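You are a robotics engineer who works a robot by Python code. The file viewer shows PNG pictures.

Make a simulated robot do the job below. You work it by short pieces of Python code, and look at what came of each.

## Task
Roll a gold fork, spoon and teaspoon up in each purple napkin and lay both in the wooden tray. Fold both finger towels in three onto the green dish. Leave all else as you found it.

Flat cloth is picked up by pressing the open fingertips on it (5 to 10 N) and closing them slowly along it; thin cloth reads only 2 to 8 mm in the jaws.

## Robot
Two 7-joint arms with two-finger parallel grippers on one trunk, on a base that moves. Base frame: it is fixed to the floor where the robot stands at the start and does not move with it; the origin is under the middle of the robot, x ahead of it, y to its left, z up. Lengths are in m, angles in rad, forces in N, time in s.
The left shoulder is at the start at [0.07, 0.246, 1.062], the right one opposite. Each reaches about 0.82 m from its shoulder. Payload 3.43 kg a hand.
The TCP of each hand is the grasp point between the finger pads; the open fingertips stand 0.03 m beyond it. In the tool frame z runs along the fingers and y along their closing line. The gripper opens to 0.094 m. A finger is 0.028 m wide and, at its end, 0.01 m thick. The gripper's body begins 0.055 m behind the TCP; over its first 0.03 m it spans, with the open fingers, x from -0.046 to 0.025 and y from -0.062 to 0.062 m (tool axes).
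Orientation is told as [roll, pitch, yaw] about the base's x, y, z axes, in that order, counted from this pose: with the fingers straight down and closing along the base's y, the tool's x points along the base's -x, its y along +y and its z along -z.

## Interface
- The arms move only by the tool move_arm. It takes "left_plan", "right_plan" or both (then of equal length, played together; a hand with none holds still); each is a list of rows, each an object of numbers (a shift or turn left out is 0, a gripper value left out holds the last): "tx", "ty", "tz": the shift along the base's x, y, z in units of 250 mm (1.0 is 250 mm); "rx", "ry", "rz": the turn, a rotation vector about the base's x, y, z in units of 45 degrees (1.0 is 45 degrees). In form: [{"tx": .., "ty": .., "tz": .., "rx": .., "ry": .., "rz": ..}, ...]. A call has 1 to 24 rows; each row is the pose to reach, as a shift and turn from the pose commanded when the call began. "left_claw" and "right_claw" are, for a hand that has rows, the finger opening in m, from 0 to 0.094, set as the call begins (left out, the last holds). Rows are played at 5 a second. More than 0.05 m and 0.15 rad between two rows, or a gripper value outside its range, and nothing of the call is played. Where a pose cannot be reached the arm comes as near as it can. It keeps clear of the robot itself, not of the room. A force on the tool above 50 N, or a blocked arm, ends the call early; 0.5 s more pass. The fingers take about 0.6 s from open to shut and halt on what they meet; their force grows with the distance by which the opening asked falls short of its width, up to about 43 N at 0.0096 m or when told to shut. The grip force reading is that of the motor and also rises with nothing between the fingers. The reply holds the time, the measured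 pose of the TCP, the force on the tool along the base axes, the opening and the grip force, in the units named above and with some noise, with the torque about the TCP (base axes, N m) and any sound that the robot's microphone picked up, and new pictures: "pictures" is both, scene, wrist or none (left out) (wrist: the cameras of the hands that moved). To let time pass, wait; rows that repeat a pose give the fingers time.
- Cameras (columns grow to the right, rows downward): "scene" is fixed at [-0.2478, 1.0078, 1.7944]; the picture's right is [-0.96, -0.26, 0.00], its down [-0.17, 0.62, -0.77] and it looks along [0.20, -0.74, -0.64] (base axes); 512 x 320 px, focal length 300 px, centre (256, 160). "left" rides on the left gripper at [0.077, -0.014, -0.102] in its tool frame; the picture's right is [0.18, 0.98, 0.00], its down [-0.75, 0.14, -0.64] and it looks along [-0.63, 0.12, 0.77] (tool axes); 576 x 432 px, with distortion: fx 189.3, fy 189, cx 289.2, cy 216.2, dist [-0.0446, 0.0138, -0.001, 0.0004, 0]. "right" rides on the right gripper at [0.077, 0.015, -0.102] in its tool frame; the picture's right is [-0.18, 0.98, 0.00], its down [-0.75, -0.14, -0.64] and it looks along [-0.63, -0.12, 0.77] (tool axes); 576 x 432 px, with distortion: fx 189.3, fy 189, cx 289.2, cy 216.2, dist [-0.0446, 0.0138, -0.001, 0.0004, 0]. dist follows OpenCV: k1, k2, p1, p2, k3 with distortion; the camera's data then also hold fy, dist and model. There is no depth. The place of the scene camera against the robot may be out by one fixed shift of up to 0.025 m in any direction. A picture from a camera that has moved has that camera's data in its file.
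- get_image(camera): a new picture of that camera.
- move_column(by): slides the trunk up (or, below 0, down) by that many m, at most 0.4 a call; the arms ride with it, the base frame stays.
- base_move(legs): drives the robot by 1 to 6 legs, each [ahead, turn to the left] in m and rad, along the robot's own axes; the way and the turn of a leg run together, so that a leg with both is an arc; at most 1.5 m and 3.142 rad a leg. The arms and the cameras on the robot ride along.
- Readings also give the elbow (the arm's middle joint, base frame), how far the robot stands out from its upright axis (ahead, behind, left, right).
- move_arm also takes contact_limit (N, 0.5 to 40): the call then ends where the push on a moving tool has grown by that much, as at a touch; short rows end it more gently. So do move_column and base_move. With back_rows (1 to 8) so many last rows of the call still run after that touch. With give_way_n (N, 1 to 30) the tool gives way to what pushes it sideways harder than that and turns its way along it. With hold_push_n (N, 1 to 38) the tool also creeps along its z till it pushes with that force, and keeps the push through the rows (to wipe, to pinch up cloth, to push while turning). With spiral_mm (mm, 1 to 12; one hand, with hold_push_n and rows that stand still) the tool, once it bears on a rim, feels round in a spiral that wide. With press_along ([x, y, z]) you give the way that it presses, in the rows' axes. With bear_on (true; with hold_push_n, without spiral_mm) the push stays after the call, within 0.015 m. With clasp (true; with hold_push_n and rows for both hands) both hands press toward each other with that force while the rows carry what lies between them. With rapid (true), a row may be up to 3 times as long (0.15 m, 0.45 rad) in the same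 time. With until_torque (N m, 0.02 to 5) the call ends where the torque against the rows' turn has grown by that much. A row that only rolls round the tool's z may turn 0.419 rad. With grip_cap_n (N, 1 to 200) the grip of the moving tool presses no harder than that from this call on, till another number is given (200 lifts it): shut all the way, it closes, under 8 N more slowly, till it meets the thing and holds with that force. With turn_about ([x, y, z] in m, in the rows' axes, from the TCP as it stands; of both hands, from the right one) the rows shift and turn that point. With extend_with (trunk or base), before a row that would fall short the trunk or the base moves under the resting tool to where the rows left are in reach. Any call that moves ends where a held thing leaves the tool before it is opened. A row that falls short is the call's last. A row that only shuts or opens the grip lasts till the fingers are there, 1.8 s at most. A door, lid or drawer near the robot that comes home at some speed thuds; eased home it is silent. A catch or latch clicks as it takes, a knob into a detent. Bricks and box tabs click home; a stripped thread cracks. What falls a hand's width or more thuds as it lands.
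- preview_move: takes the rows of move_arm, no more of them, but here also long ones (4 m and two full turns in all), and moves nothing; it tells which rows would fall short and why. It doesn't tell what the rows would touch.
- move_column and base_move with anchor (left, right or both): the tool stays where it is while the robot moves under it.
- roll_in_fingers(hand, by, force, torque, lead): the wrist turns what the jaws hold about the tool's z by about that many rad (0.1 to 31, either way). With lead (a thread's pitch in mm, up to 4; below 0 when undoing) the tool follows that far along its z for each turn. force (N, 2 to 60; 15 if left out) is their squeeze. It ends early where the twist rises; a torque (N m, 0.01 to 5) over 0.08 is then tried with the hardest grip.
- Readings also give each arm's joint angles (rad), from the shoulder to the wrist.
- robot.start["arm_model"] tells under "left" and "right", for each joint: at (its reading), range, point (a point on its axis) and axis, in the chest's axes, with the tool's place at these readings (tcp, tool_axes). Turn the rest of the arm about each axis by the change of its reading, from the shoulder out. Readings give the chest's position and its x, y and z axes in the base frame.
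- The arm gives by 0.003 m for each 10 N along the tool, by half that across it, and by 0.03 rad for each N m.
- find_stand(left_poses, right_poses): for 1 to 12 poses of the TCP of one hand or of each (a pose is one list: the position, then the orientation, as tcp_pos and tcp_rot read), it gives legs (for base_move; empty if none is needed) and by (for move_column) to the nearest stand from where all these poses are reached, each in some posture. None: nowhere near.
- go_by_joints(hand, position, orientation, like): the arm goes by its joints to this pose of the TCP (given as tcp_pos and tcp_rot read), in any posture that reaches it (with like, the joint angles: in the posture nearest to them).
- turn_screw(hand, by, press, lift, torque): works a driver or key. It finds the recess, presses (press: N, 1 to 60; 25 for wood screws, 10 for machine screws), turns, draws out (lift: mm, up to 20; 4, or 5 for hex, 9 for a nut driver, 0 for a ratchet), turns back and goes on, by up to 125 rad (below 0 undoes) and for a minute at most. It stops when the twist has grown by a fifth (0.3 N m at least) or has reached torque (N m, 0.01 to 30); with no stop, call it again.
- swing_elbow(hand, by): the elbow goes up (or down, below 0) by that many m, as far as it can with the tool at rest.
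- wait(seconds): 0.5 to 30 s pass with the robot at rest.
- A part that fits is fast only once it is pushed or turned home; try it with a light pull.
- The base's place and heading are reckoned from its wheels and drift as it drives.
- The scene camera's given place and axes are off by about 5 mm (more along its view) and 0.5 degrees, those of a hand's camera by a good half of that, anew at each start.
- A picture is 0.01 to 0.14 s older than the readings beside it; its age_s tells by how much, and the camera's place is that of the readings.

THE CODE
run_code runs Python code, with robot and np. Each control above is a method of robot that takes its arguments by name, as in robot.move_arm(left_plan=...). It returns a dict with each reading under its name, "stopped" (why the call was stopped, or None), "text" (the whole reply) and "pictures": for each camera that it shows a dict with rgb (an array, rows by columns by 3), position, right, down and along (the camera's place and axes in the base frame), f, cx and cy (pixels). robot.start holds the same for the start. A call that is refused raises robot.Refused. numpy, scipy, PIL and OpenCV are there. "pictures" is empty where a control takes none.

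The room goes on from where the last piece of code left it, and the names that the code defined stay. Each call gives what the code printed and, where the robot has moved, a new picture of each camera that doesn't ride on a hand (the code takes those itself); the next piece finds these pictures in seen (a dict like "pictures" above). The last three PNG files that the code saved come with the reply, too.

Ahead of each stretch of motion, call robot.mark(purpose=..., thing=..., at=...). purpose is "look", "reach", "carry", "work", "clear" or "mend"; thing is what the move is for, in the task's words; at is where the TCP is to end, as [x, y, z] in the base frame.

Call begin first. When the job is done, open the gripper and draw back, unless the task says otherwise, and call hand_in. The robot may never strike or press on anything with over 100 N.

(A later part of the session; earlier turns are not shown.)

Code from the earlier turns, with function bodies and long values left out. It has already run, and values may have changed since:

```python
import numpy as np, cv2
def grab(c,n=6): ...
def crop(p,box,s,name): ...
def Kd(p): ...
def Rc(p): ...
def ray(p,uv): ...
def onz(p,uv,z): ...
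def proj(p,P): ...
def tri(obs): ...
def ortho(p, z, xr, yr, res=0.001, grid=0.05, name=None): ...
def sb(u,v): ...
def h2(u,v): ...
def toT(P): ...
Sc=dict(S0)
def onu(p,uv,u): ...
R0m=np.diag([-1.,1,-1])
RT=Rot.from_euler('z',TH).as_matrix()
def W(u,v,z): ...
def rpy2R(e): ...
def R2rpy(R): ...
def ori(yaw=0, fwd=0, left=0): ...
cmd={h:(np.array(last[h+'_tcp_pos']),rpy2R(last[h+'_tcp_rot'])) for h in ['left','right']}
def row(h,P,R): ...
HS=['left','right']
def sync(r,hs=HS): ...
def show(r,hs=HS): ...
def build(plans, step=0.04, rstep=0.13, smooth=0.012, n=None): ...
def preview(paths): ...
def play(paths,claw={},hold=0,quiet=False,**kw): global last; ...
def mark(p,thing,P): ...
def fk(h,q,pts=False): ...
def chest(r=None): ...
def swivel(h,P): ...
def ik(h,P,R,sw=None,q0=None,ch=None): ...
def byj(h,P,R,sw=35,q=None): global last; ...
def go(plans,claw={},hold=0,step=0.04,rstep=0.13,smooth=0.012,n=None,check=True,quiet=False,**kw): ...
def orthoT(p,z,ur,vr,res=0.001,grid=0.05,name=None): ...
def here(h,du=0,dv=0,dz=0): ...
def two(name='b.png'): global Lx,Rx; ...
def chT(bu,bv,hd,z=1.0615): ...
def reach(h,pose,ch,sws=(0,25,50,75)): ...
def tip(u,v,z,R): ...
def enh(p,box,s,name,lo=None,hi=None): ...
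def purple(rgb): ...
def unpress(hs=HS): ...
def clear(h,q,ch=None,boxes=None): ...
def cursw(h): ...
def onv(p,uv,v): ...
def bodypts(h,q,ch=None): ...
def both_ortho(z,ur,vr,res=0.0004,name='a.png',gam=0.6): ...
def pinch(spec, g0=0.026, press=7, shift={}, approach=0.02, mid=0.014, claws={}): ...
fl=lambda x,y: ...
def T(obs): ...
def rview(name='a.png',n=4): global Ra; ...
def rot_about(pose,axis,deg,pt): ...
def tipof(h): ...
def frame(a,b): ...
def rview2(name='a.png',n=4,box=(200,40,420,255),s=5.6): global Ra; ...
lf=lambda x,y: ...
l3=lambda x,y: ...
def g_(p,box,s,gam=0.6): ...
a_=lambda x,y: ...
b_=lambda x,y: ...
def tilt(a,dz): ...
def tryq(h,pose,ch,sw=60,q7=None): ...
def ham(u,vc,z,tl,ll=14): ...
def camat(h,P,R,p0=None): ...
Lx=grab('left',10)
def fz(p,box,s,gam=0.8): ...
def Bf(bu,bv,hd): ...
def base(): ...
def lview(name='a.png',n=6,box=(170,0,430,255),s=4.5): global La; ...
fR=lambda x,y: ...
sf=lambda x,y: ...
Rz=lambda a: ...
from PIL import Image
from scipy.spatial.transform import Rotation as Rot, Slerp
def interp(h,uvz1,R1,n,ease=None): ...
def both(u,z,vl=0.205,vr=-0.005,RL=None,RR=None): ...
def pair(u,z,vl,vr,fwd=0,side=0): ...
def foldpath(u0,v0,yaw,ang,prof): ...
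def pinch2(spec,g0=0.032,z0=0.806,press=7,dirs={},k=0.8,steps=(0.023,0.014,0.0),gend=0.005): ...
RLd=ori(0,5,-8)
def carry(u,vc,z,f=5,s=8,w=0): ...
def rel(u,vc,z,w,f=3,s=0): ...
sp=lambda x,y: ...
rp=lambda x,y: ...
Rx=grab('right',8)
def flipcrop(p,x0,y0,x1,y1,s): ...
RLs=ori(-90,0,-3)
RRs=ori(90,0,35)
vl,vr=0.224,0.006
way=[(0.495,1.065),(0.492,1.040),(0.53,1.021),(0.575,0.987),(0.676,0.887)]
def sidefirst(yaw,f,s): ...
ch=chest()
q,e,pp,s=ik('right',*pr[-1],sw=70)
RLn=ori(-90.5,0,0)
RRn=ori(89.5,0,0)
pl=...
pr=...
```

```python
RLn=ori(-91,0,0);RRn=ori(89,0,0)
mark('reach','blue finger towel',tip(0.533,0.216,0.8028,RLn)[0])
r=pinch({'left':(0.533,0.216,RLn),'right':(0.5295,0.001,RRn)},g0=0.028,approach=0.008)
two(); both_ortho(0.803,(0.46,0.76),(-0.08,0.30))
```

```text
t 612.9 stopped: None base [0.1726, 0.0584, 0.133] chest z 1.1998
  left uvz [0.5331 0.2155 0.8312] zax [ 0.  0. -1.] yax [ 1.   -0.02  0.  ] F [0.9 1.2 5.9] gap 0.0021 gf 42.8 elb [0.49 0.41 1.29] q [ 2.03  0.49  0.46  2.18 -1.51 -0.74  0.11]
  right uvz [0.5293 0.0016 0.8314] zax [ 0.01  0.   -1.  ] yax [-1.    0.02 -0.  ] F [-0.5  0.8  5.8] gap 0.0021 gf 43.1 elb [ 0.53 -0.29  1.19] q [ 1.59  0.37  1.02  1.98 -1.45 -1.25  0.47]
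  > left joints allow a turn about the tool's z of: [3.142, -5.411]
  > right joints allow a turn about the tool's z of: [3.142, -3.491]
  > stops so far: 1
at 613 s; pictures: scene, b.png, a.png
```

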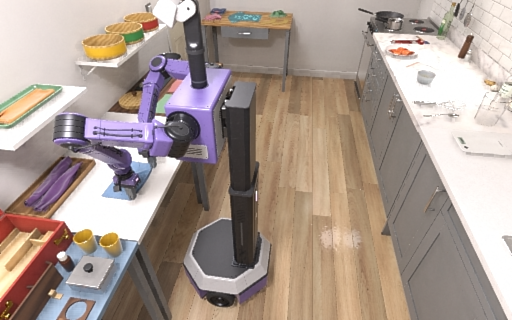

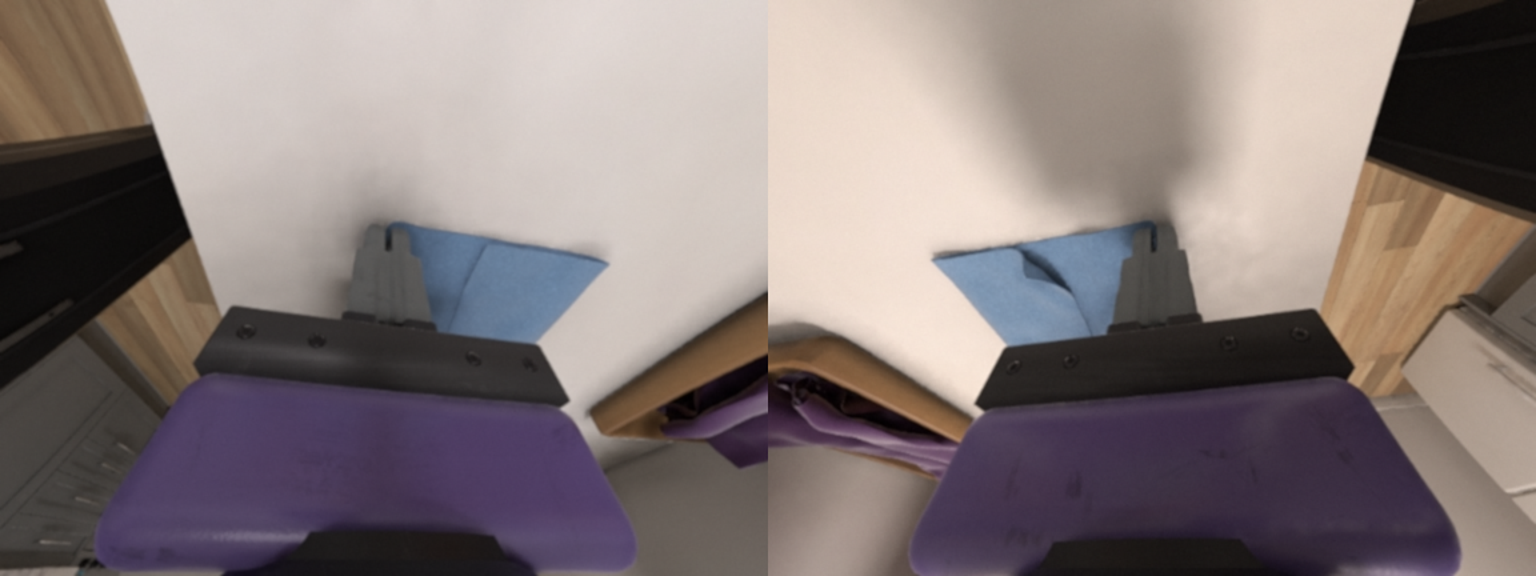

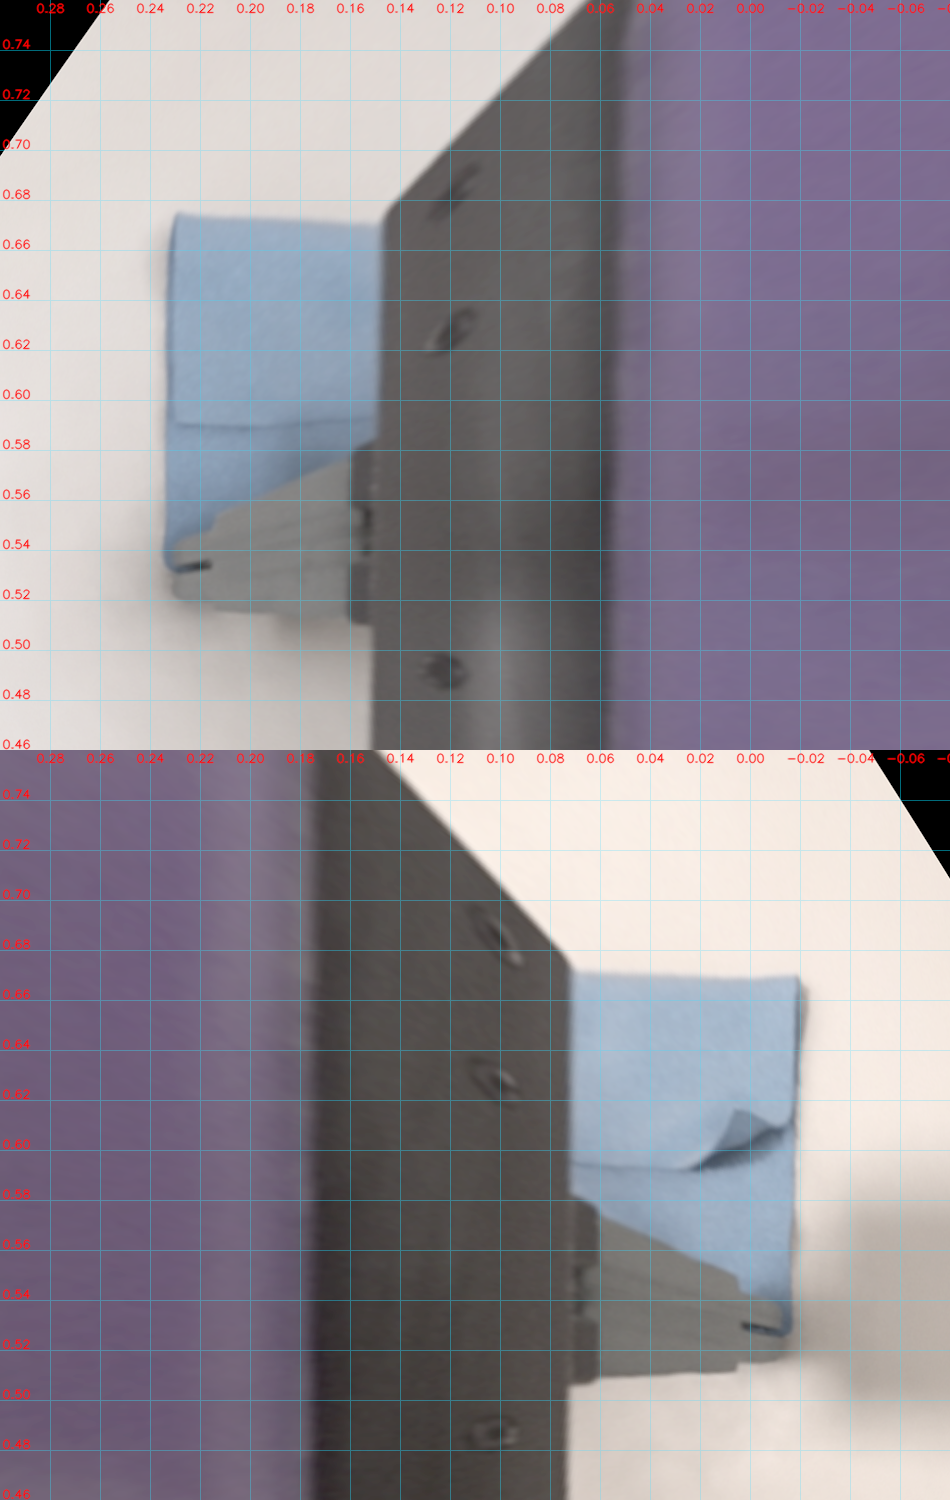

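```python
prof=[(0.008,0.825,0),(0.03,0.848,-5),(0.06,0.855,-12),(0.09,0.843,-20),(0.107,0.828,-24),(0.118,0.816,-25)]
pl=foldpath(0.533,0.2158,-90,-1,prof);pr=foldpath(0.5294,0.0013,90,-1,prof)
print(tryq('left',pl[-1],ch,sw=52,q7=-0.3));print(tryq('right',pr[-1],ch,sw=66,q7=0.3))
mark('work','blue finger towel',pl[-1][0])
r=go({'left':pl,'right':pr},step=0.018,rstep=0.1,smooth=0.005,hold=1)
two(); both_ortho(0.805,(0.52,0.74),(-0.08,0.30))
```

```text
l q=[ 1.68  0.38  0.8   1.29 -0.47 -1.51 -0.56] e=0.000 sw=52 elb=[0.52 0.37 1.21] {}
r q=[ 1.51  0.14  1.05  1.09 -0.53 -1.62 -0.27] e=0.000 sw=66 elb=[ 0.54 -0.22  1.17] {}
t 615.4 stopped: None base [0.1726, 0.0584, 0.133] chest z 1.1989
  left uvz [0.6638 0.2142 0.8433] zax [-0.42  0.   -0.91] yax [ 0.91 -0.02 -0.42] F [0.4 1.4 1.6] gap 0.0021 gf 42.6 elb [0.52 0.37 1.22] q [ 1.73  0.35  0.72  1.3  -0.41 -1.46 -0.61]
  right uvz [ 0.6607 -0.0009  0.8437] zax [-0.42  0.01 -0.91] yax [-0.91  0.01  0.42] F [-0.7 -0.2  1.5] gap 0.0018 gf 42.2 elb [ 0.54 -0.23  1.15] q [ 1.45  0.17  1.17  1.1  -0.61 -1.7  -0.2 ]
  > left joints allow a turn about the tool's z of: [2.793, -4.363]
  > right joints allow a turn about the tool's z of: [3.84, -3.316]
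  > stops so far: 1
at 615 s; pictures: scene, b.png, a.png
```

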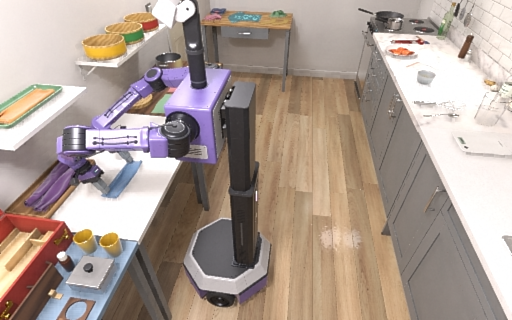

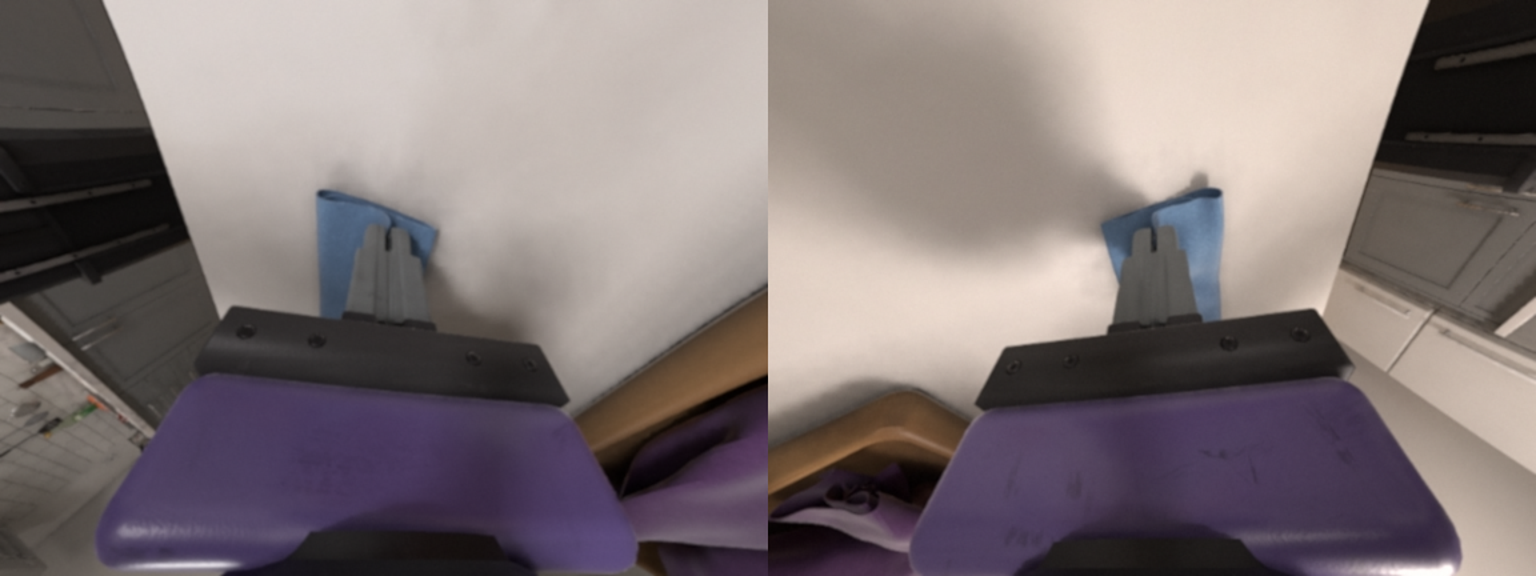

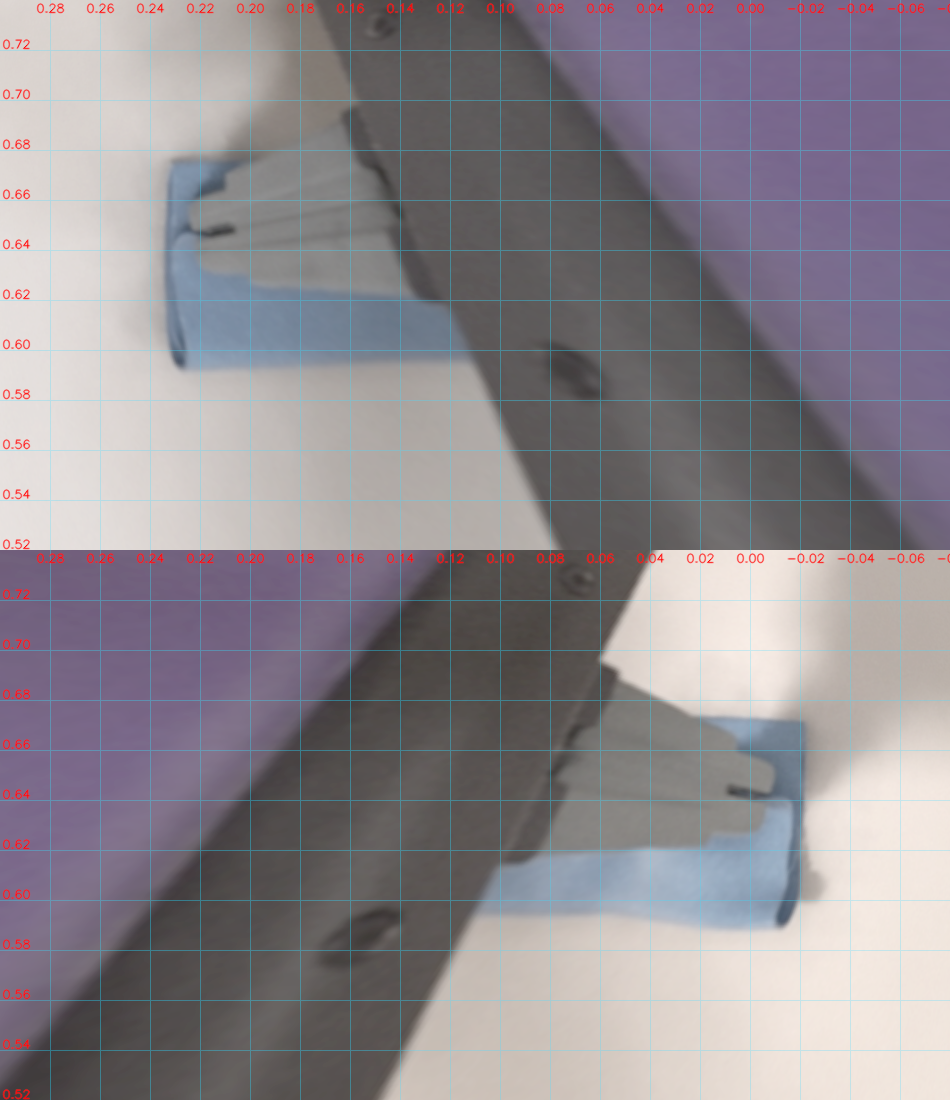

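```python
RLe=Rz(-1)@ori(0,0,-8);RRe=Rz(-1)@ori(0,0,8)
pl=[tip(0.670,0.2135,0.813,ori(-91,-15,0)),tip(0.688,0.2135,0.810,ori(-91,-6,0)),tip(0.697,0.2135,0.82,ori(-88,-4,0)),tip(0.682,0.216,0.845,ori(-65,-3,-2)),tip(0.634,0.220,0.84,RLe)]
pr=[tip(0.667,-0.001,0.813,ori(89,-15,0)),tip(0.685,-0.001,0.810,ori(89,-6,0)),tip(0.694,-0.001,0.82,ori(86,-4,0)),tip(0.679,-0.004,0.845,ori(63,-3,2)),tip(0.631,-0.007,0.84,RRe)]
mark('reach','blue finger towel',pl[-1][0])
r=play({'left':[cmd['left']],'right':[cmd['right']]},claw={'left':0.032,'right':0.032},hold=1,quiet=True)
r=go({'left':pl,'right':pr},step=0.016,rstep=0.13,smooth=0.003,hold=1)
two(); both_ortho(0.805,(0.52,0.74),(-0.08,0.30))
```

```text
t 620.1 stopped: None base [0.1726, 0.0584, 0.133] chest z 1.1997
  left uvz [0.634  0.2247 0.8696] zax [-0.   -0.14 -0.99] yax [ 0.01  0.99 -0.14] F [1.  0.6 0.5] gap 0.0322 gf 0.1 elb [0.49 0.37 1.34] q [ 2.19  0.32  0.3   1.9  -0.61 -0.51  0.72]
  right uvz [ 0.6316 -0.0119  0.8696] zax [ 0.    0.15 -0.99] yax [0.02 0.99 0.15] F [ 0.1 -0.9  0.2] gap 0.0318 gf 0.0 elb [ 0.53 -0.29  1.25] q [ 1.82  0.37  0.88  1.78 -1.13 -0.94  1.52]
  > left joints allow a turn about the tool's z of: [4.189, -3.491]
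  > right joints allow a turn about the tool's z of: [2.618, -4.712]
  > stops so far: 1
at 620 s; pictures: scene, b.png, a.png
```

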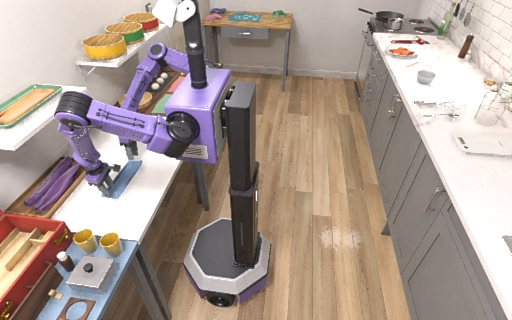

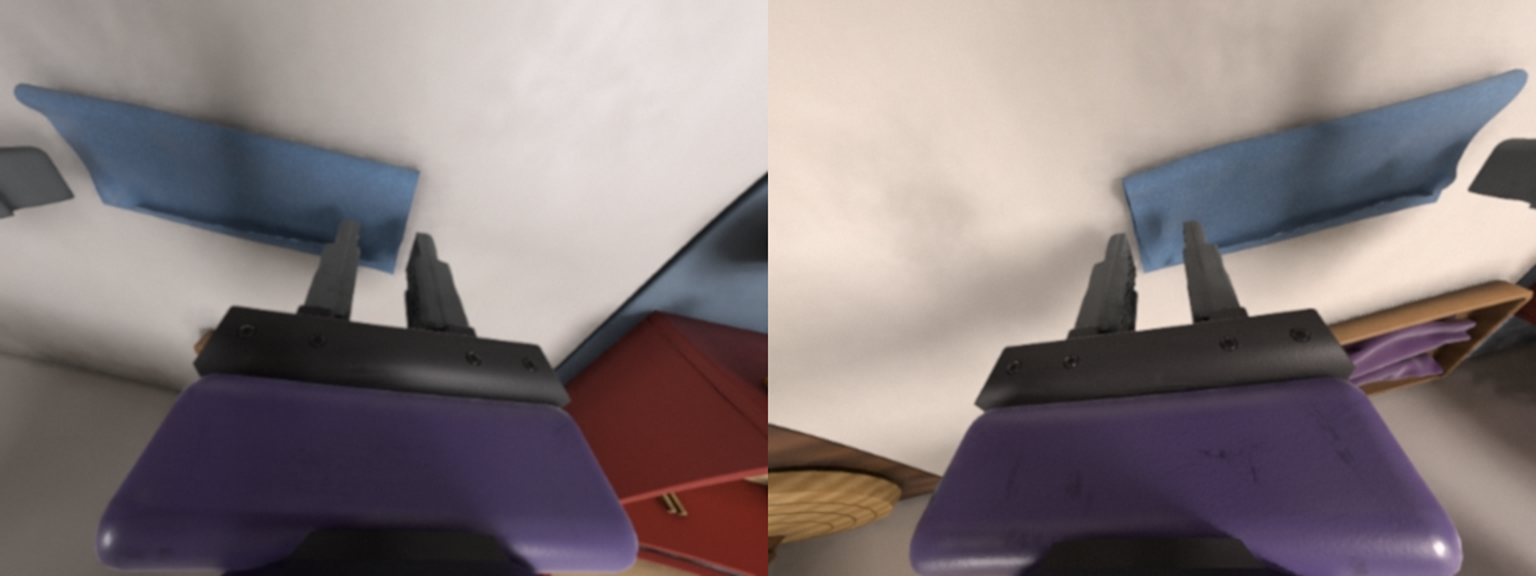

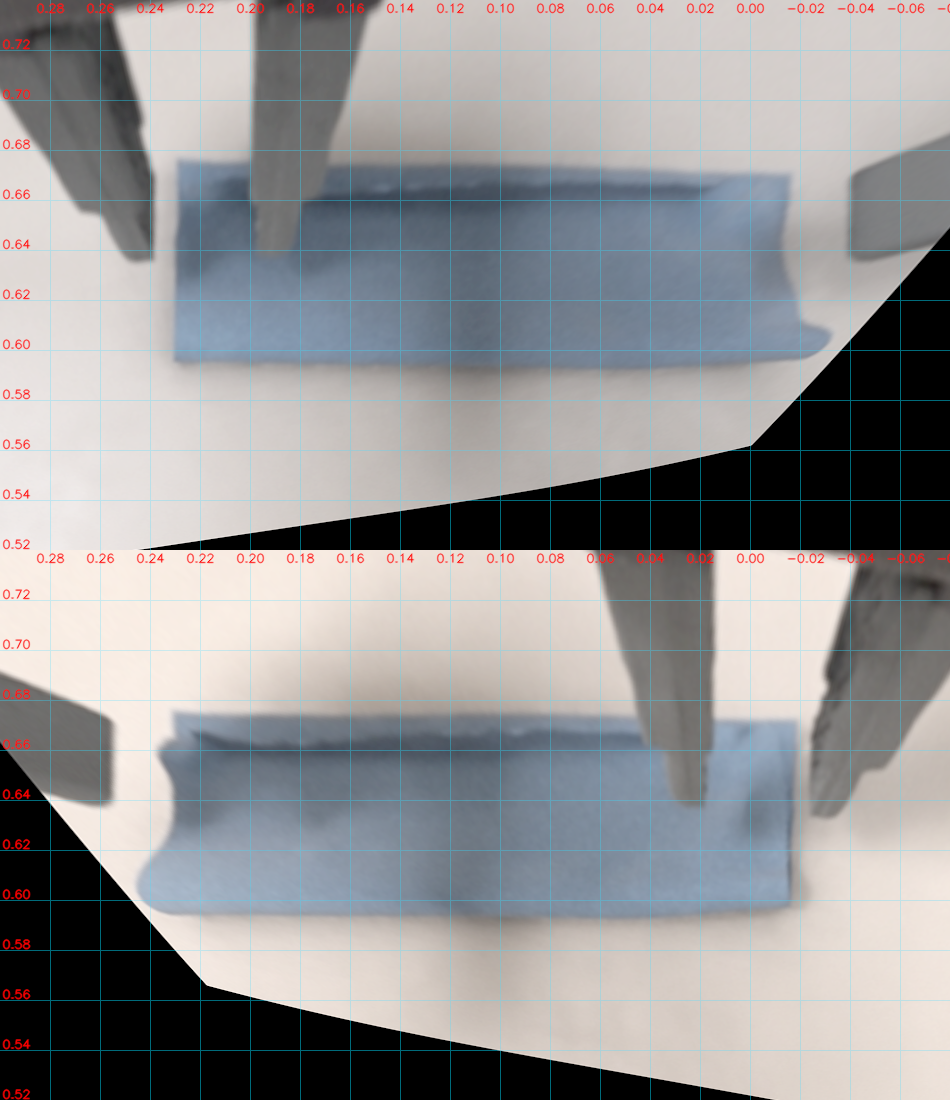

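```python
RLe=Rz(-0.5)@ori(0,0,-8);RRe=Rz(-0.5)@ori(0,0,8)
mark('reach','blue finger towel',tip(0.635,0.2175,0.805,RLe)[0])
r=pinch2({'left':(0.635,0.2175,RLe),'right':(0.634,-0.003,RRe)},z0=0.8045,dirs={'left':(0,-1),'right':(0,1)},k=0.6)
two(); Image.fromarray(np.hstack([g_(Lx,(200,100,380,260),4,0.8),g_(Rx,(200,100,380,260),4,0.8)])).save('a.png')
```

```text
t 621.7 stopped: None base [0.1726, 0.0584, 0.133] chest z 1.199
  left uvz [0.635  0.222  0.8329] zax [ 0.   -0.13 -0.99] yax [ 0.    0.99 -0.13] F [0.1 1.8 7.6] gap 0.0322 gf 1.0 elb [0.5  0.35 1.31] q [ 2.08  0.27  0.29  1.83 -0.63 -0.44  0.72]
  right uvz [ 0.6335 -0.0076  0.8341] zax [ 0.    0.14 -0.99] yax [0.01 0.99 0.14] F [ 0.7 -1.4  4.5] gap 0.0318 gf 0.2 elb [ 0.53 -0.28  1.23] q [ 1.74  0.33  0.86  1.7  -1.18 -0.89  1.5 ]
  > left joints allow a turn about the tool's z of: [4.189, -3.665]
  > right joints allow a turn about the tool's z of: [2.793, -4.538]
  > stops so far: 1
t 624.9 stopped: None base [0.1726, 0.0584, 0.133] chest z 1.1988
  left uvz [0.6355 0.2131 0.8361] zax [ 0.01 -0.14 -0.99] yax [ 0.01  0.99 -0.14] F [ 0.9  1.4 12.4] gap 0.0032 gf 42.9 elb [0.51 0.35 1.31] q [ 2.09  0.26  0.3   1.83 -0.62 -0.43  0.72]
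  right uvz [0.6338 0.0013 0.8339] zax [ 0.    0.14 -0.99] yax [0.01 0.99 0.14] F [ 0.2 -0.9  6. ] gap 0.0024 gf 42.9 elb [ 0.53 -0.27  1.23] q [ 1.73  0.3   0.87  1.68 -1.17 -0.9   1.5 ]
  > left joints allow a turn about the tool's z of: [4.189, -3.491]
  > right joints allow a turn about the tool's z of: [2.618, -4.538]
  > stops so far: 1
at 625 s; pictures: scene, b.png, a.png
```

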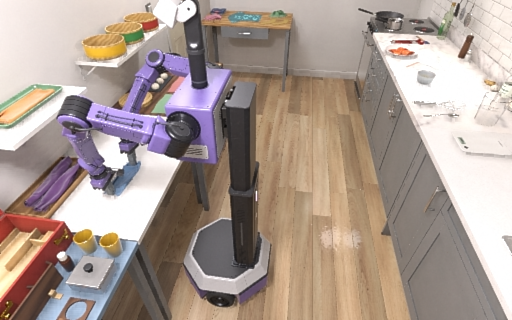

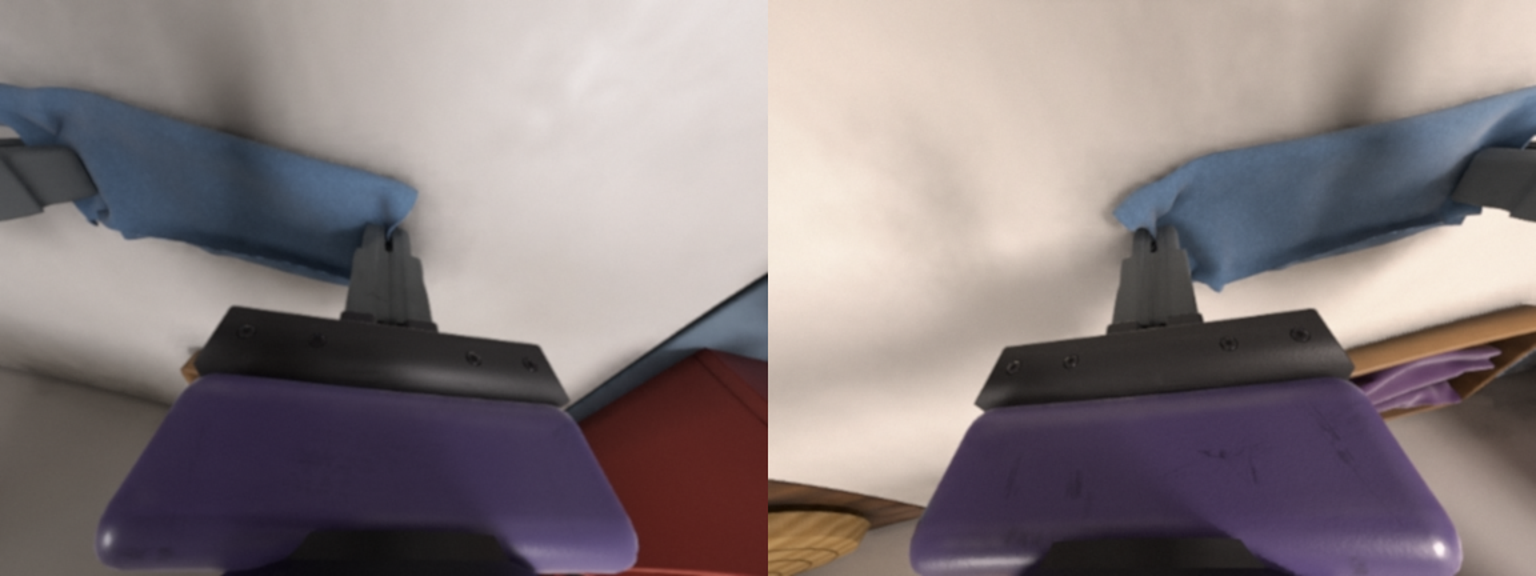

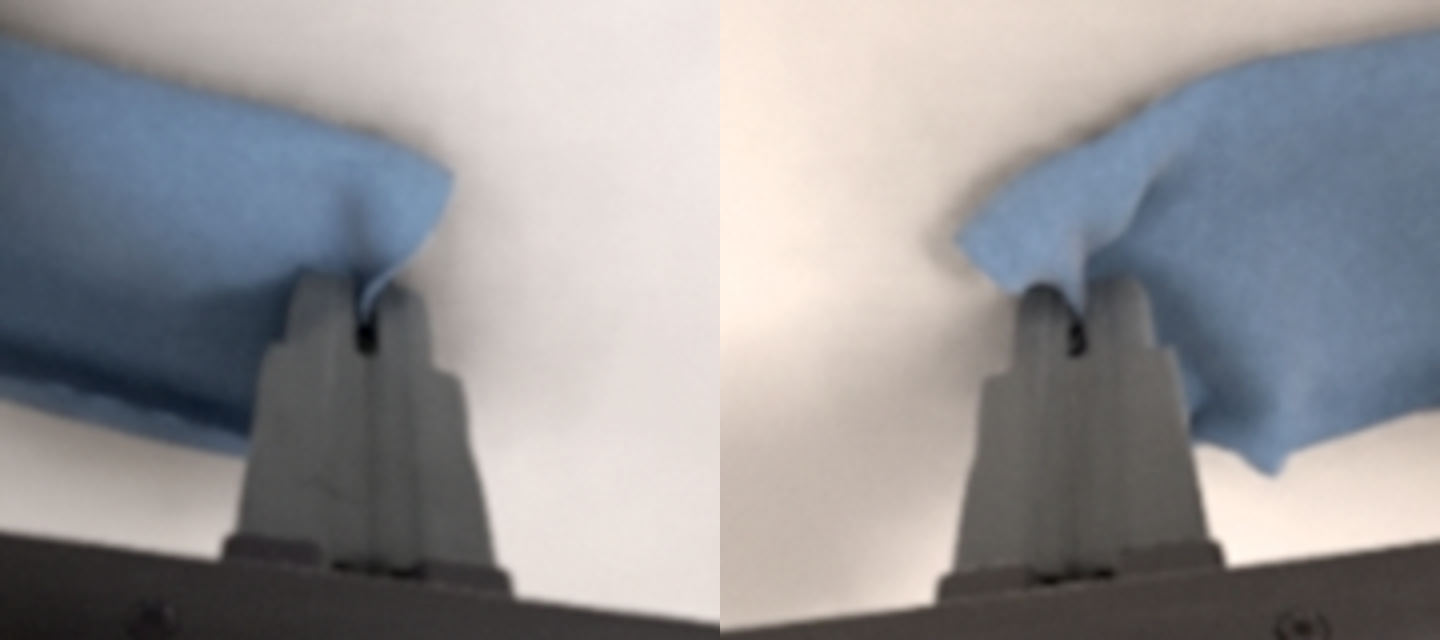

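```python
mark('carry','blue finger towel',here('left',0,0.004,0.045)[0])
zl=cmd['left'][0][2];zr=cmd['right'][0][2]
r=go({'left':[here('left',0,0.001,0.840-zl),here('left',0,0.003,0.876-zl)],'right':[here('right',0,-0.001,0.840-zr),here('right',0,-0.003,0.876-zr)]},step=0.009,smooth=0,hold=1)
two(); Image.fromarray(np.vstack([g_(Lx,(0,50,330,240),4,0.8),g_(Rx,(246,50,576,240),4,0.8)])).save('a.png')
S2=dict(Sc);S2['rgb']=grab('scene',8)['rgb'];crop(S2,(90,140,160,205),14,'s.png')
```

```text
t 626.7 stopped: None base [0.1726, 0.0584, 0.133] chest z 1.1989
  left uvz [0.6351 0.2165 0.8757] zax [ 0.   -0.14 -0.99] yax [ 0.01  0.99 -0.14] F [ 0.2 -1.1  0.2] gap 0.0024 gf 43.1 elb [0.49 0.36 1.34] q [ 2.21  0.3   0.31  1.9  -0.57 -0.52  0.72]
  right uvz [ 0.6341 -0.0016  0.8755] zax [-0.    0.14 -0.99] yax [0.01 0.99 0.14] F [-0.2  0.8  0.1] gap 0.0024 gf 42.8 elb [ 0.53 -0.29  1.25] q [ 1.82  0.35  0.9   1.76 -1.1  -0.96  1.51]
  > left joints allow a turn about the tool's z of: [4.363, -3.491]
  > right joints allow a turn about the tool's z of: [2.618, -4.712]
  > stops so far: 1
at 627 s; pictures: scene, b.png, a.png, s.png
```

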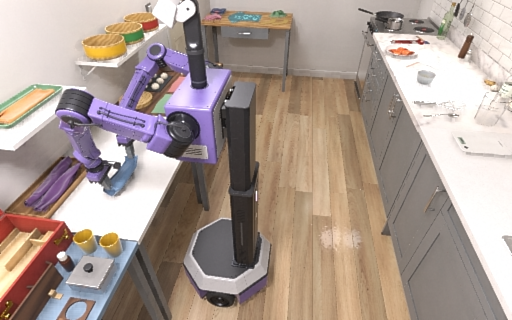

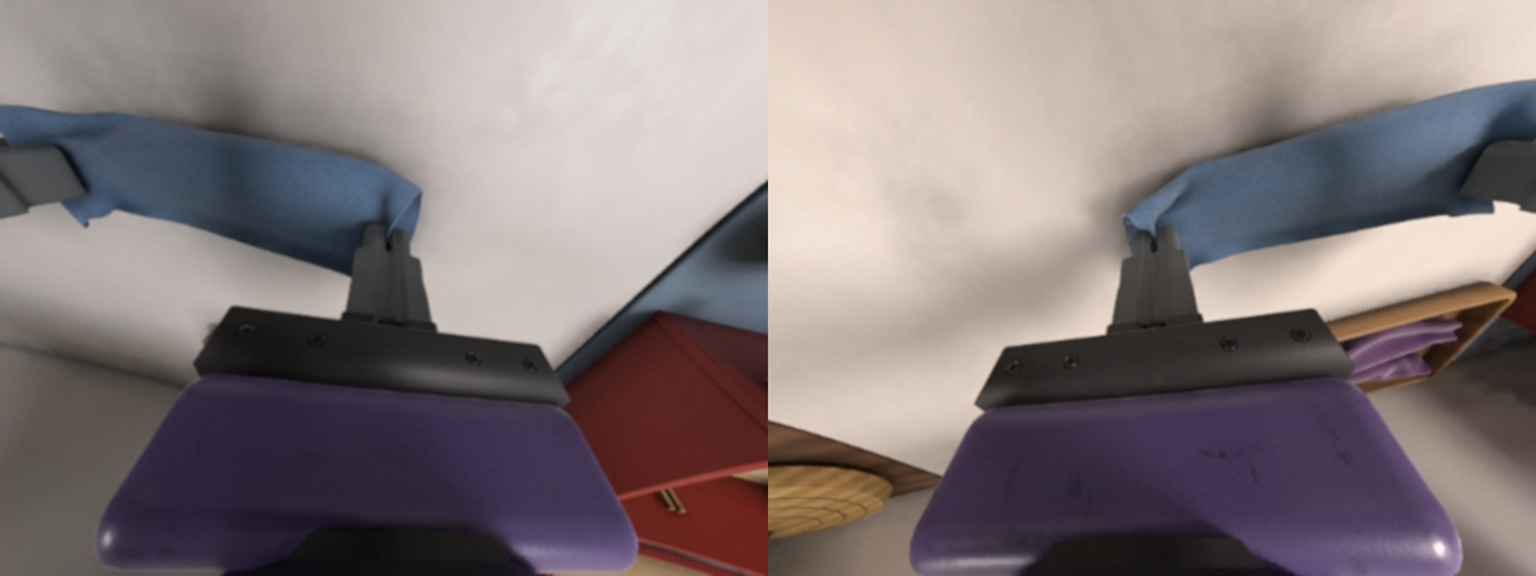

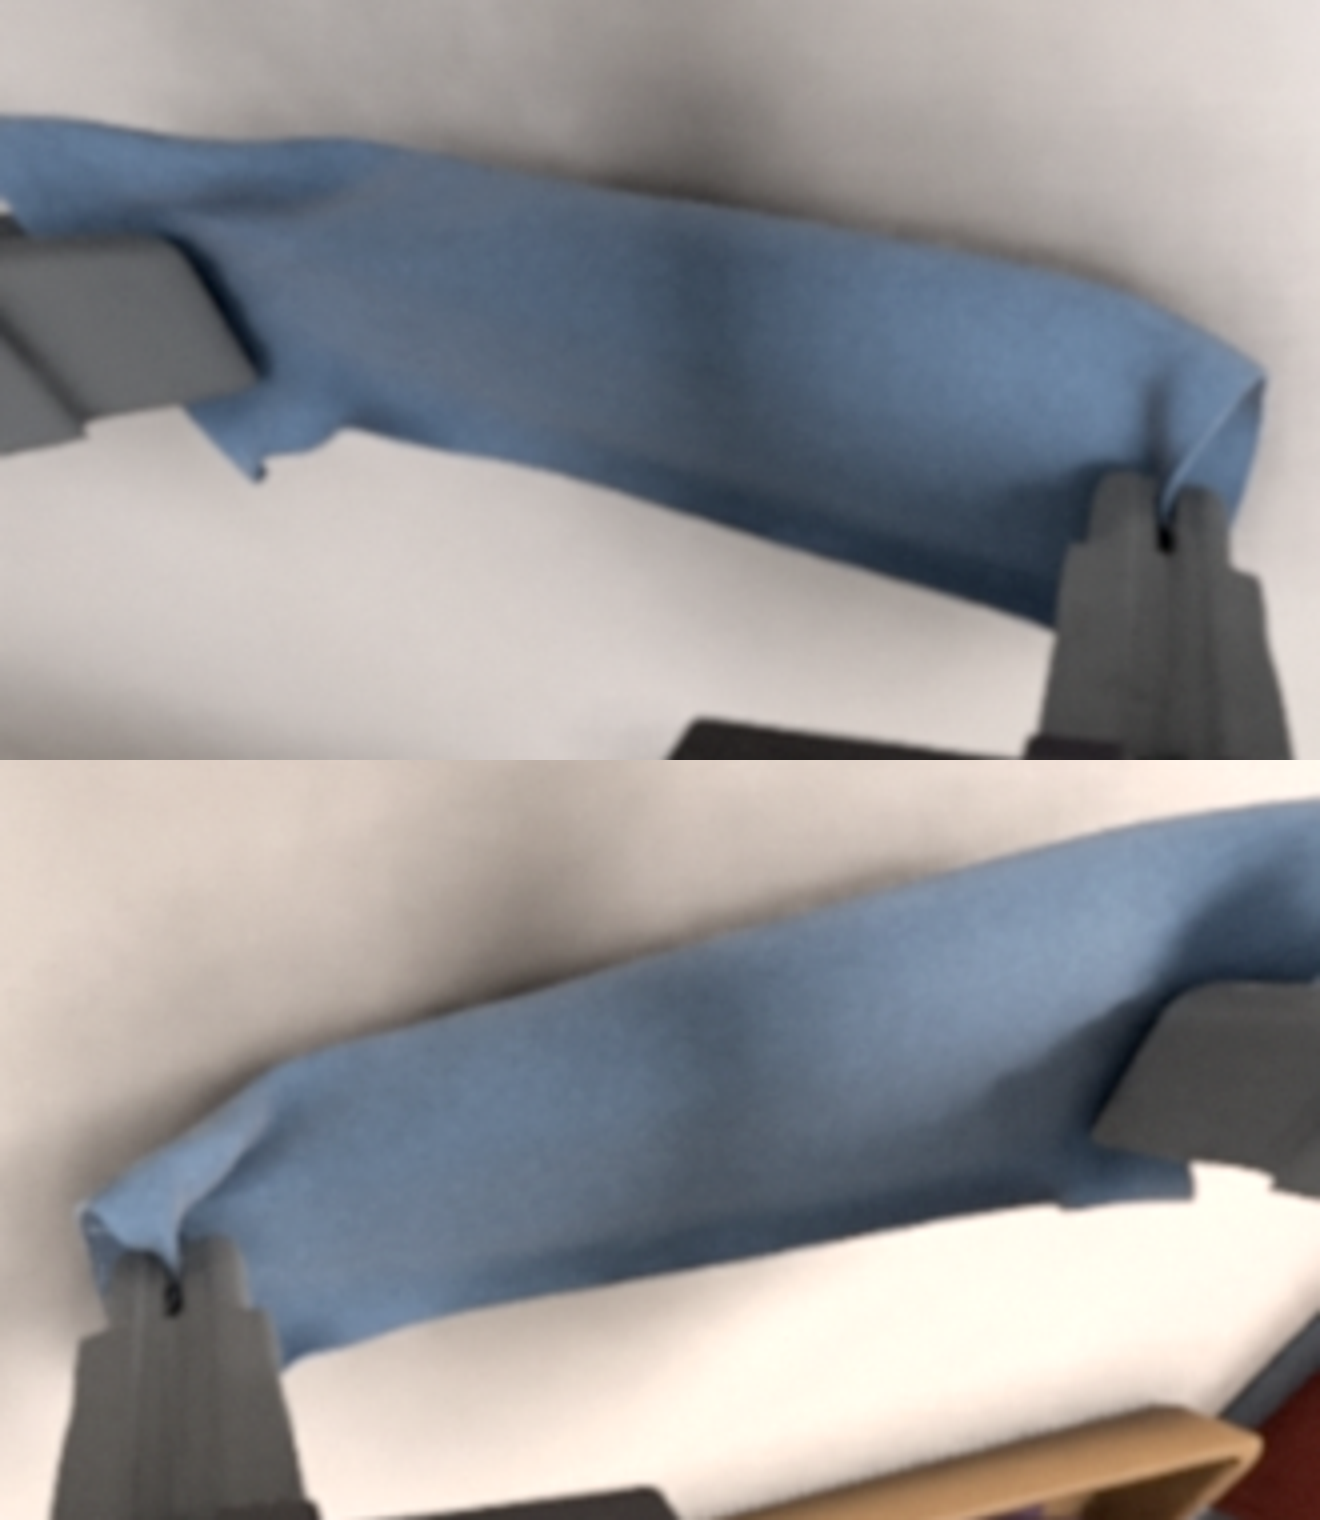

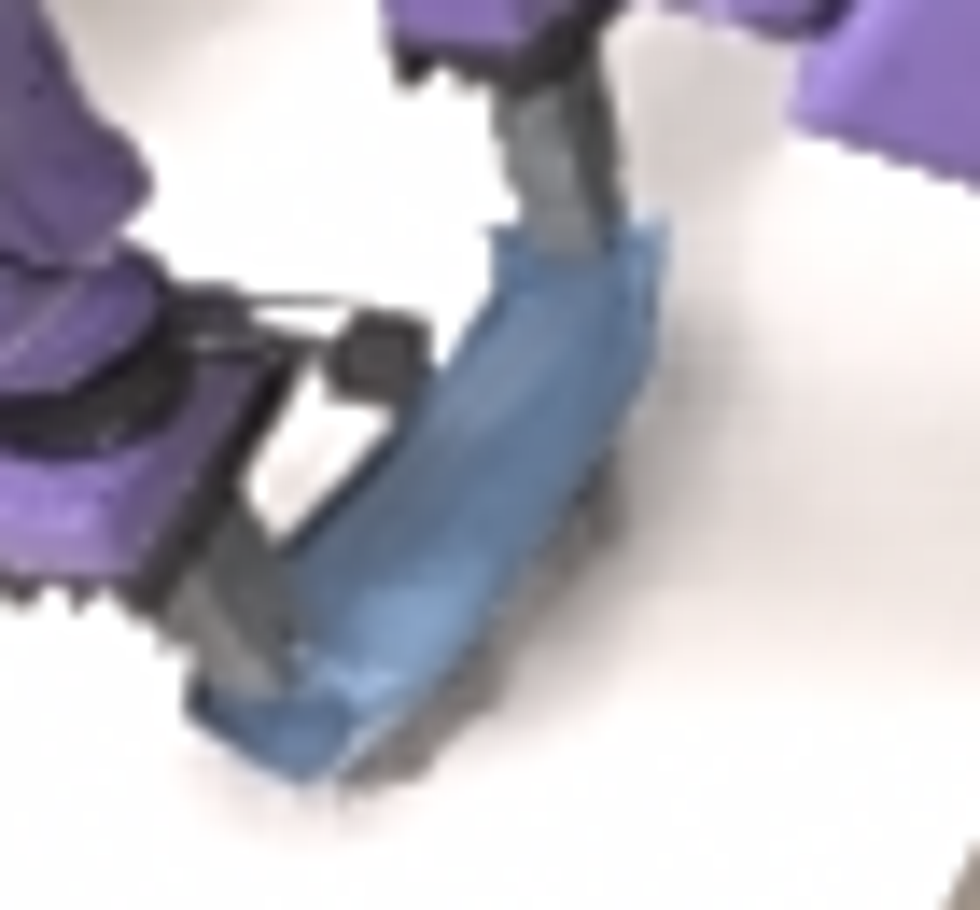

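```python
r=go({'left':[here('left',0.003,0.002,0.085)],'right':[here('right',0.003,0.002,0.085)]},step=0.018,smooth=0,hold=1)
two(); 
S2=dict(Sc);S2['rgb']=grab('scene',8)['rgb'];crop(S2,(85,125,165,200),12,'s.png')
```

```text
t 628.3 stopped: None base [0.1726, 0.0584, 0.133] chest z 1.2002
  left uvz [0.6379 0.2184 0.9607] zax [ 0.   -0.14 -0.99] yax [ 0.01  0.99 -0.14] F [ 0.2 -0.3  0.2] gap 0.0024 gf 43.6 elb [0.44 0.38 1.39] q [ 2.43  0.39  0.34  1.97 -0.46 -0.74  0.75]
  right uvz [ 0.6372 -0.0002  0.9611] zax [-0.    0.14 -0.99] yax [0.01 0.99 0.14] F [ 0.1 -0.2  0.4] gap 0.0024 gf 42.7 elb [ 0.51 -0.3   1.3 ] q [ 1.99  0.4   0.97  1.82 -0.9  -1.12  1.52]
  > left joints allow a turn about the tool's z of: [4.363, -3.142]
  > right joints allow a turn about the tool's z of: [2.443, -4.887]
  > stops so far: 1
at 628 s; pictures: scene, b.png, s.png
```

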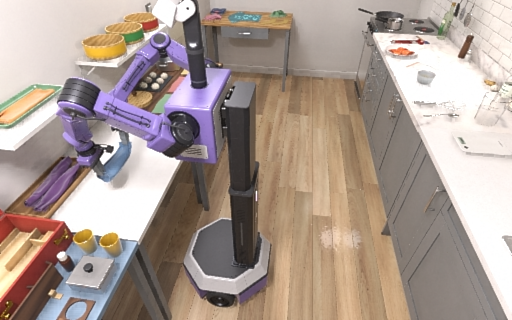

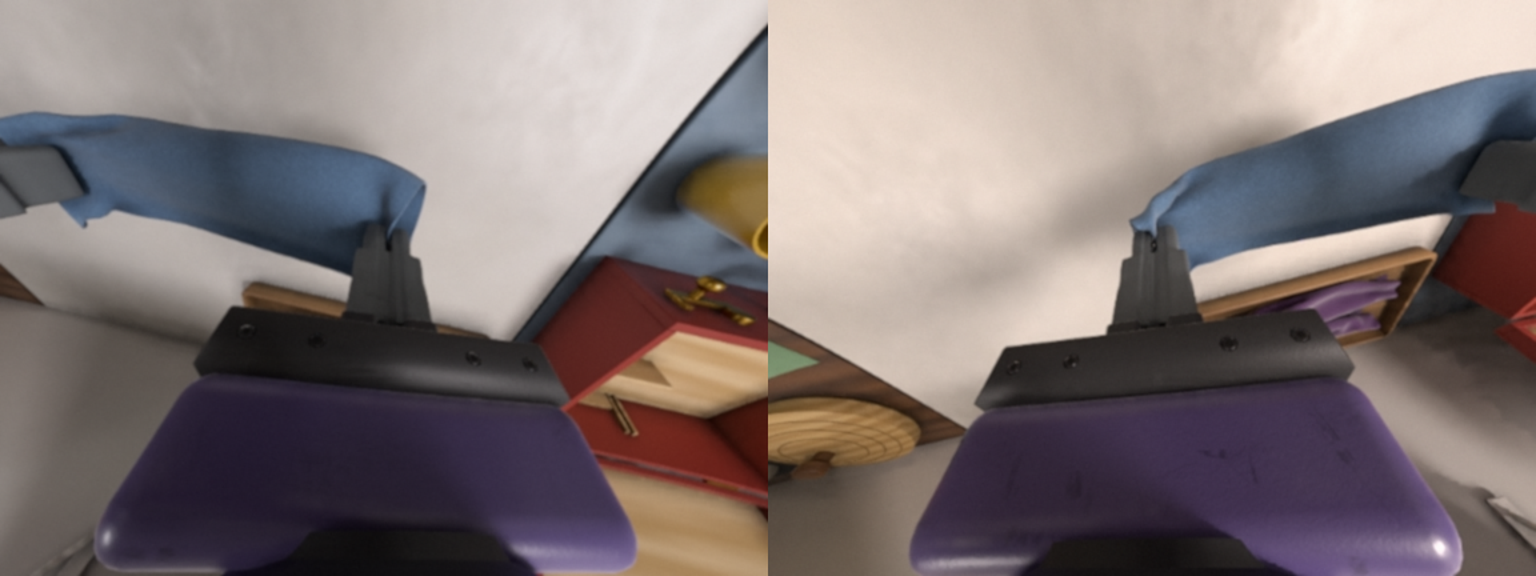

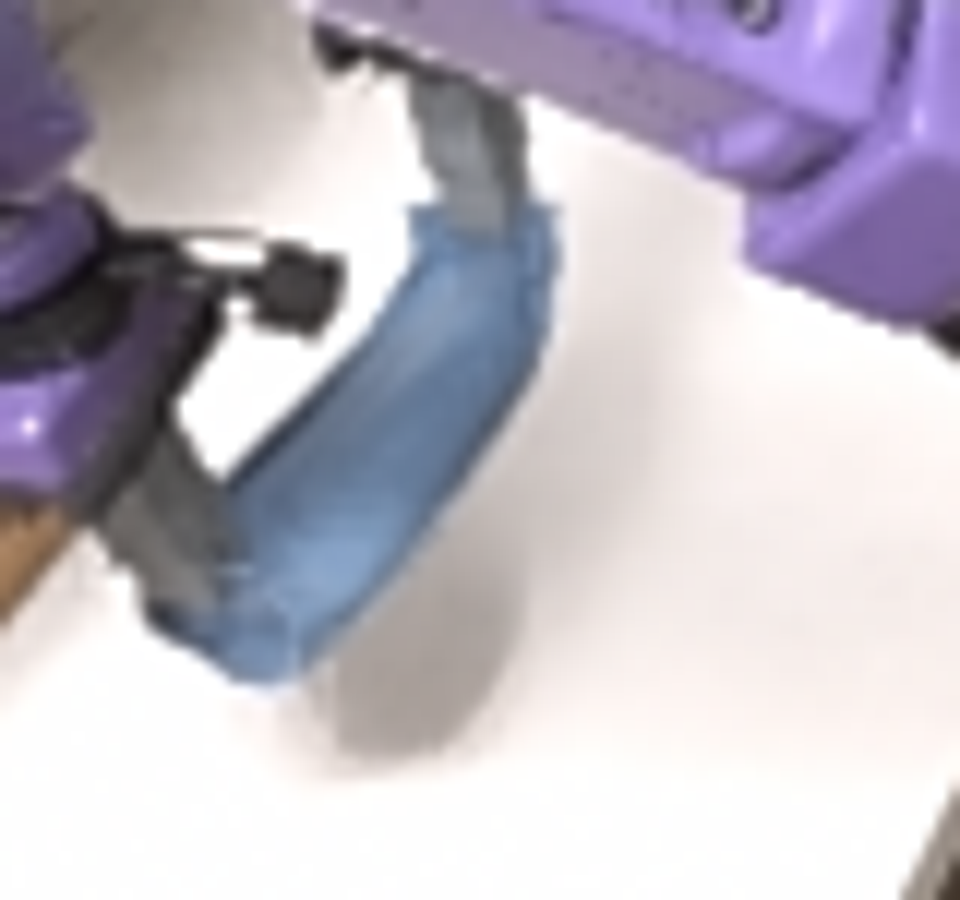

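```python
pL=toT(tipof('left'));pR=toT(tipof('right'));hw=np.linalg.norm(pL-pR)/2;print(pL,pR,hw)
way=[carry(0.648,0.112,1.06,1),carry(0.68,0.122,1.21,4),carry(0.712,0.126,1.255,5),carry(0.747,0.126,1.262,5)]
pl=[w[0] for w in way];pr=[w[1] for w in way]
mark('carry','blue finger towel',tip(0.91,0.126+hw,1.262,RLd)[0])
r=go({'left':pl,'right':pr},step=0.03)
if not r['stopped'] and r['left_finger_gap']>0.0012 and r['right_finger_gap']>0.0012:
    r=robot.base_move(legs=[[0.165,0.0]]);last=r;sync(r);show(r,HS);print(base())
two(); both_ortho(1.187,(0.82,1.04),(-0.08,0.32))
```

```text
[0.6388 0.2138 0.9313] [0.6368 0.0046 0.9313] 0.10460315442907951
t 631.6 stopped: None base [0.1726, 0.0584, 0.133] chest z 1.1995
  left uvz [0.7437 0.2349 1.2911] zax [ 0.08 -0.14 -0.99] yax [ 0.    0.99 -0.14] F [ 0.2 -0.9  0.4] gap 0.0024 gf 43.4 elb [0.41 0.35 1.43] q [ 2.63  0.28  0.51  1.15  0.21 -1.83  0.89]
  right uvz [0.7451 0.0168 1.291 ] zax [ 0.09  0.14 -0.99] yax [-0.    0.99  0.14] F [-0.1 -0.1 -0.1] gap 0.0024 gf 43.1 elb [ 0.48 -0.21  1.38] q [ 2.29  0.1   1.17  0.89 -0.12 -2.02  1.42]
  > left joints allow a turn about the tool's z of: [4.887, -2.443]
  > right joints allow a turn about the tool's z of: [1.92, -5.061]
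  > stops so far: 1
t 633.9 stopped: None base [0.3392, 0.0765, 0.134] chest z 1.1994
  left uvz [0.9104 0.2371 1.2894] zax [ 0.08 -0.14 -0.99] yax [-0.    0.99 -0.14] F [ 1.2 -0.9  0.1] gap 0.0024 gf 42.9 elb [0.57 0.35 1.43] q [ 2.63  0.29  0.51  1.15  0.21 -1.82  0.89]
  right uvz [0.9119 0.0185 1.29  ] zax [ 0.08  0.14 -0.99] yax [-0.    0.99  0.14] F [0.4 0.8 0.6] gap 0.0024 gf 42.9 elb [ 0.64 -0.21  1.38] q [ 2.29  0.1   1.17  0.9  -0.12 -2.02  1.42]
  > stops so far: 1
(np.float64(0.34599465940723023), np.float64(0.034591699317535106), np.float64(0.677634454753032))
at 634 s; pictures: scene, b.png, a.png
```

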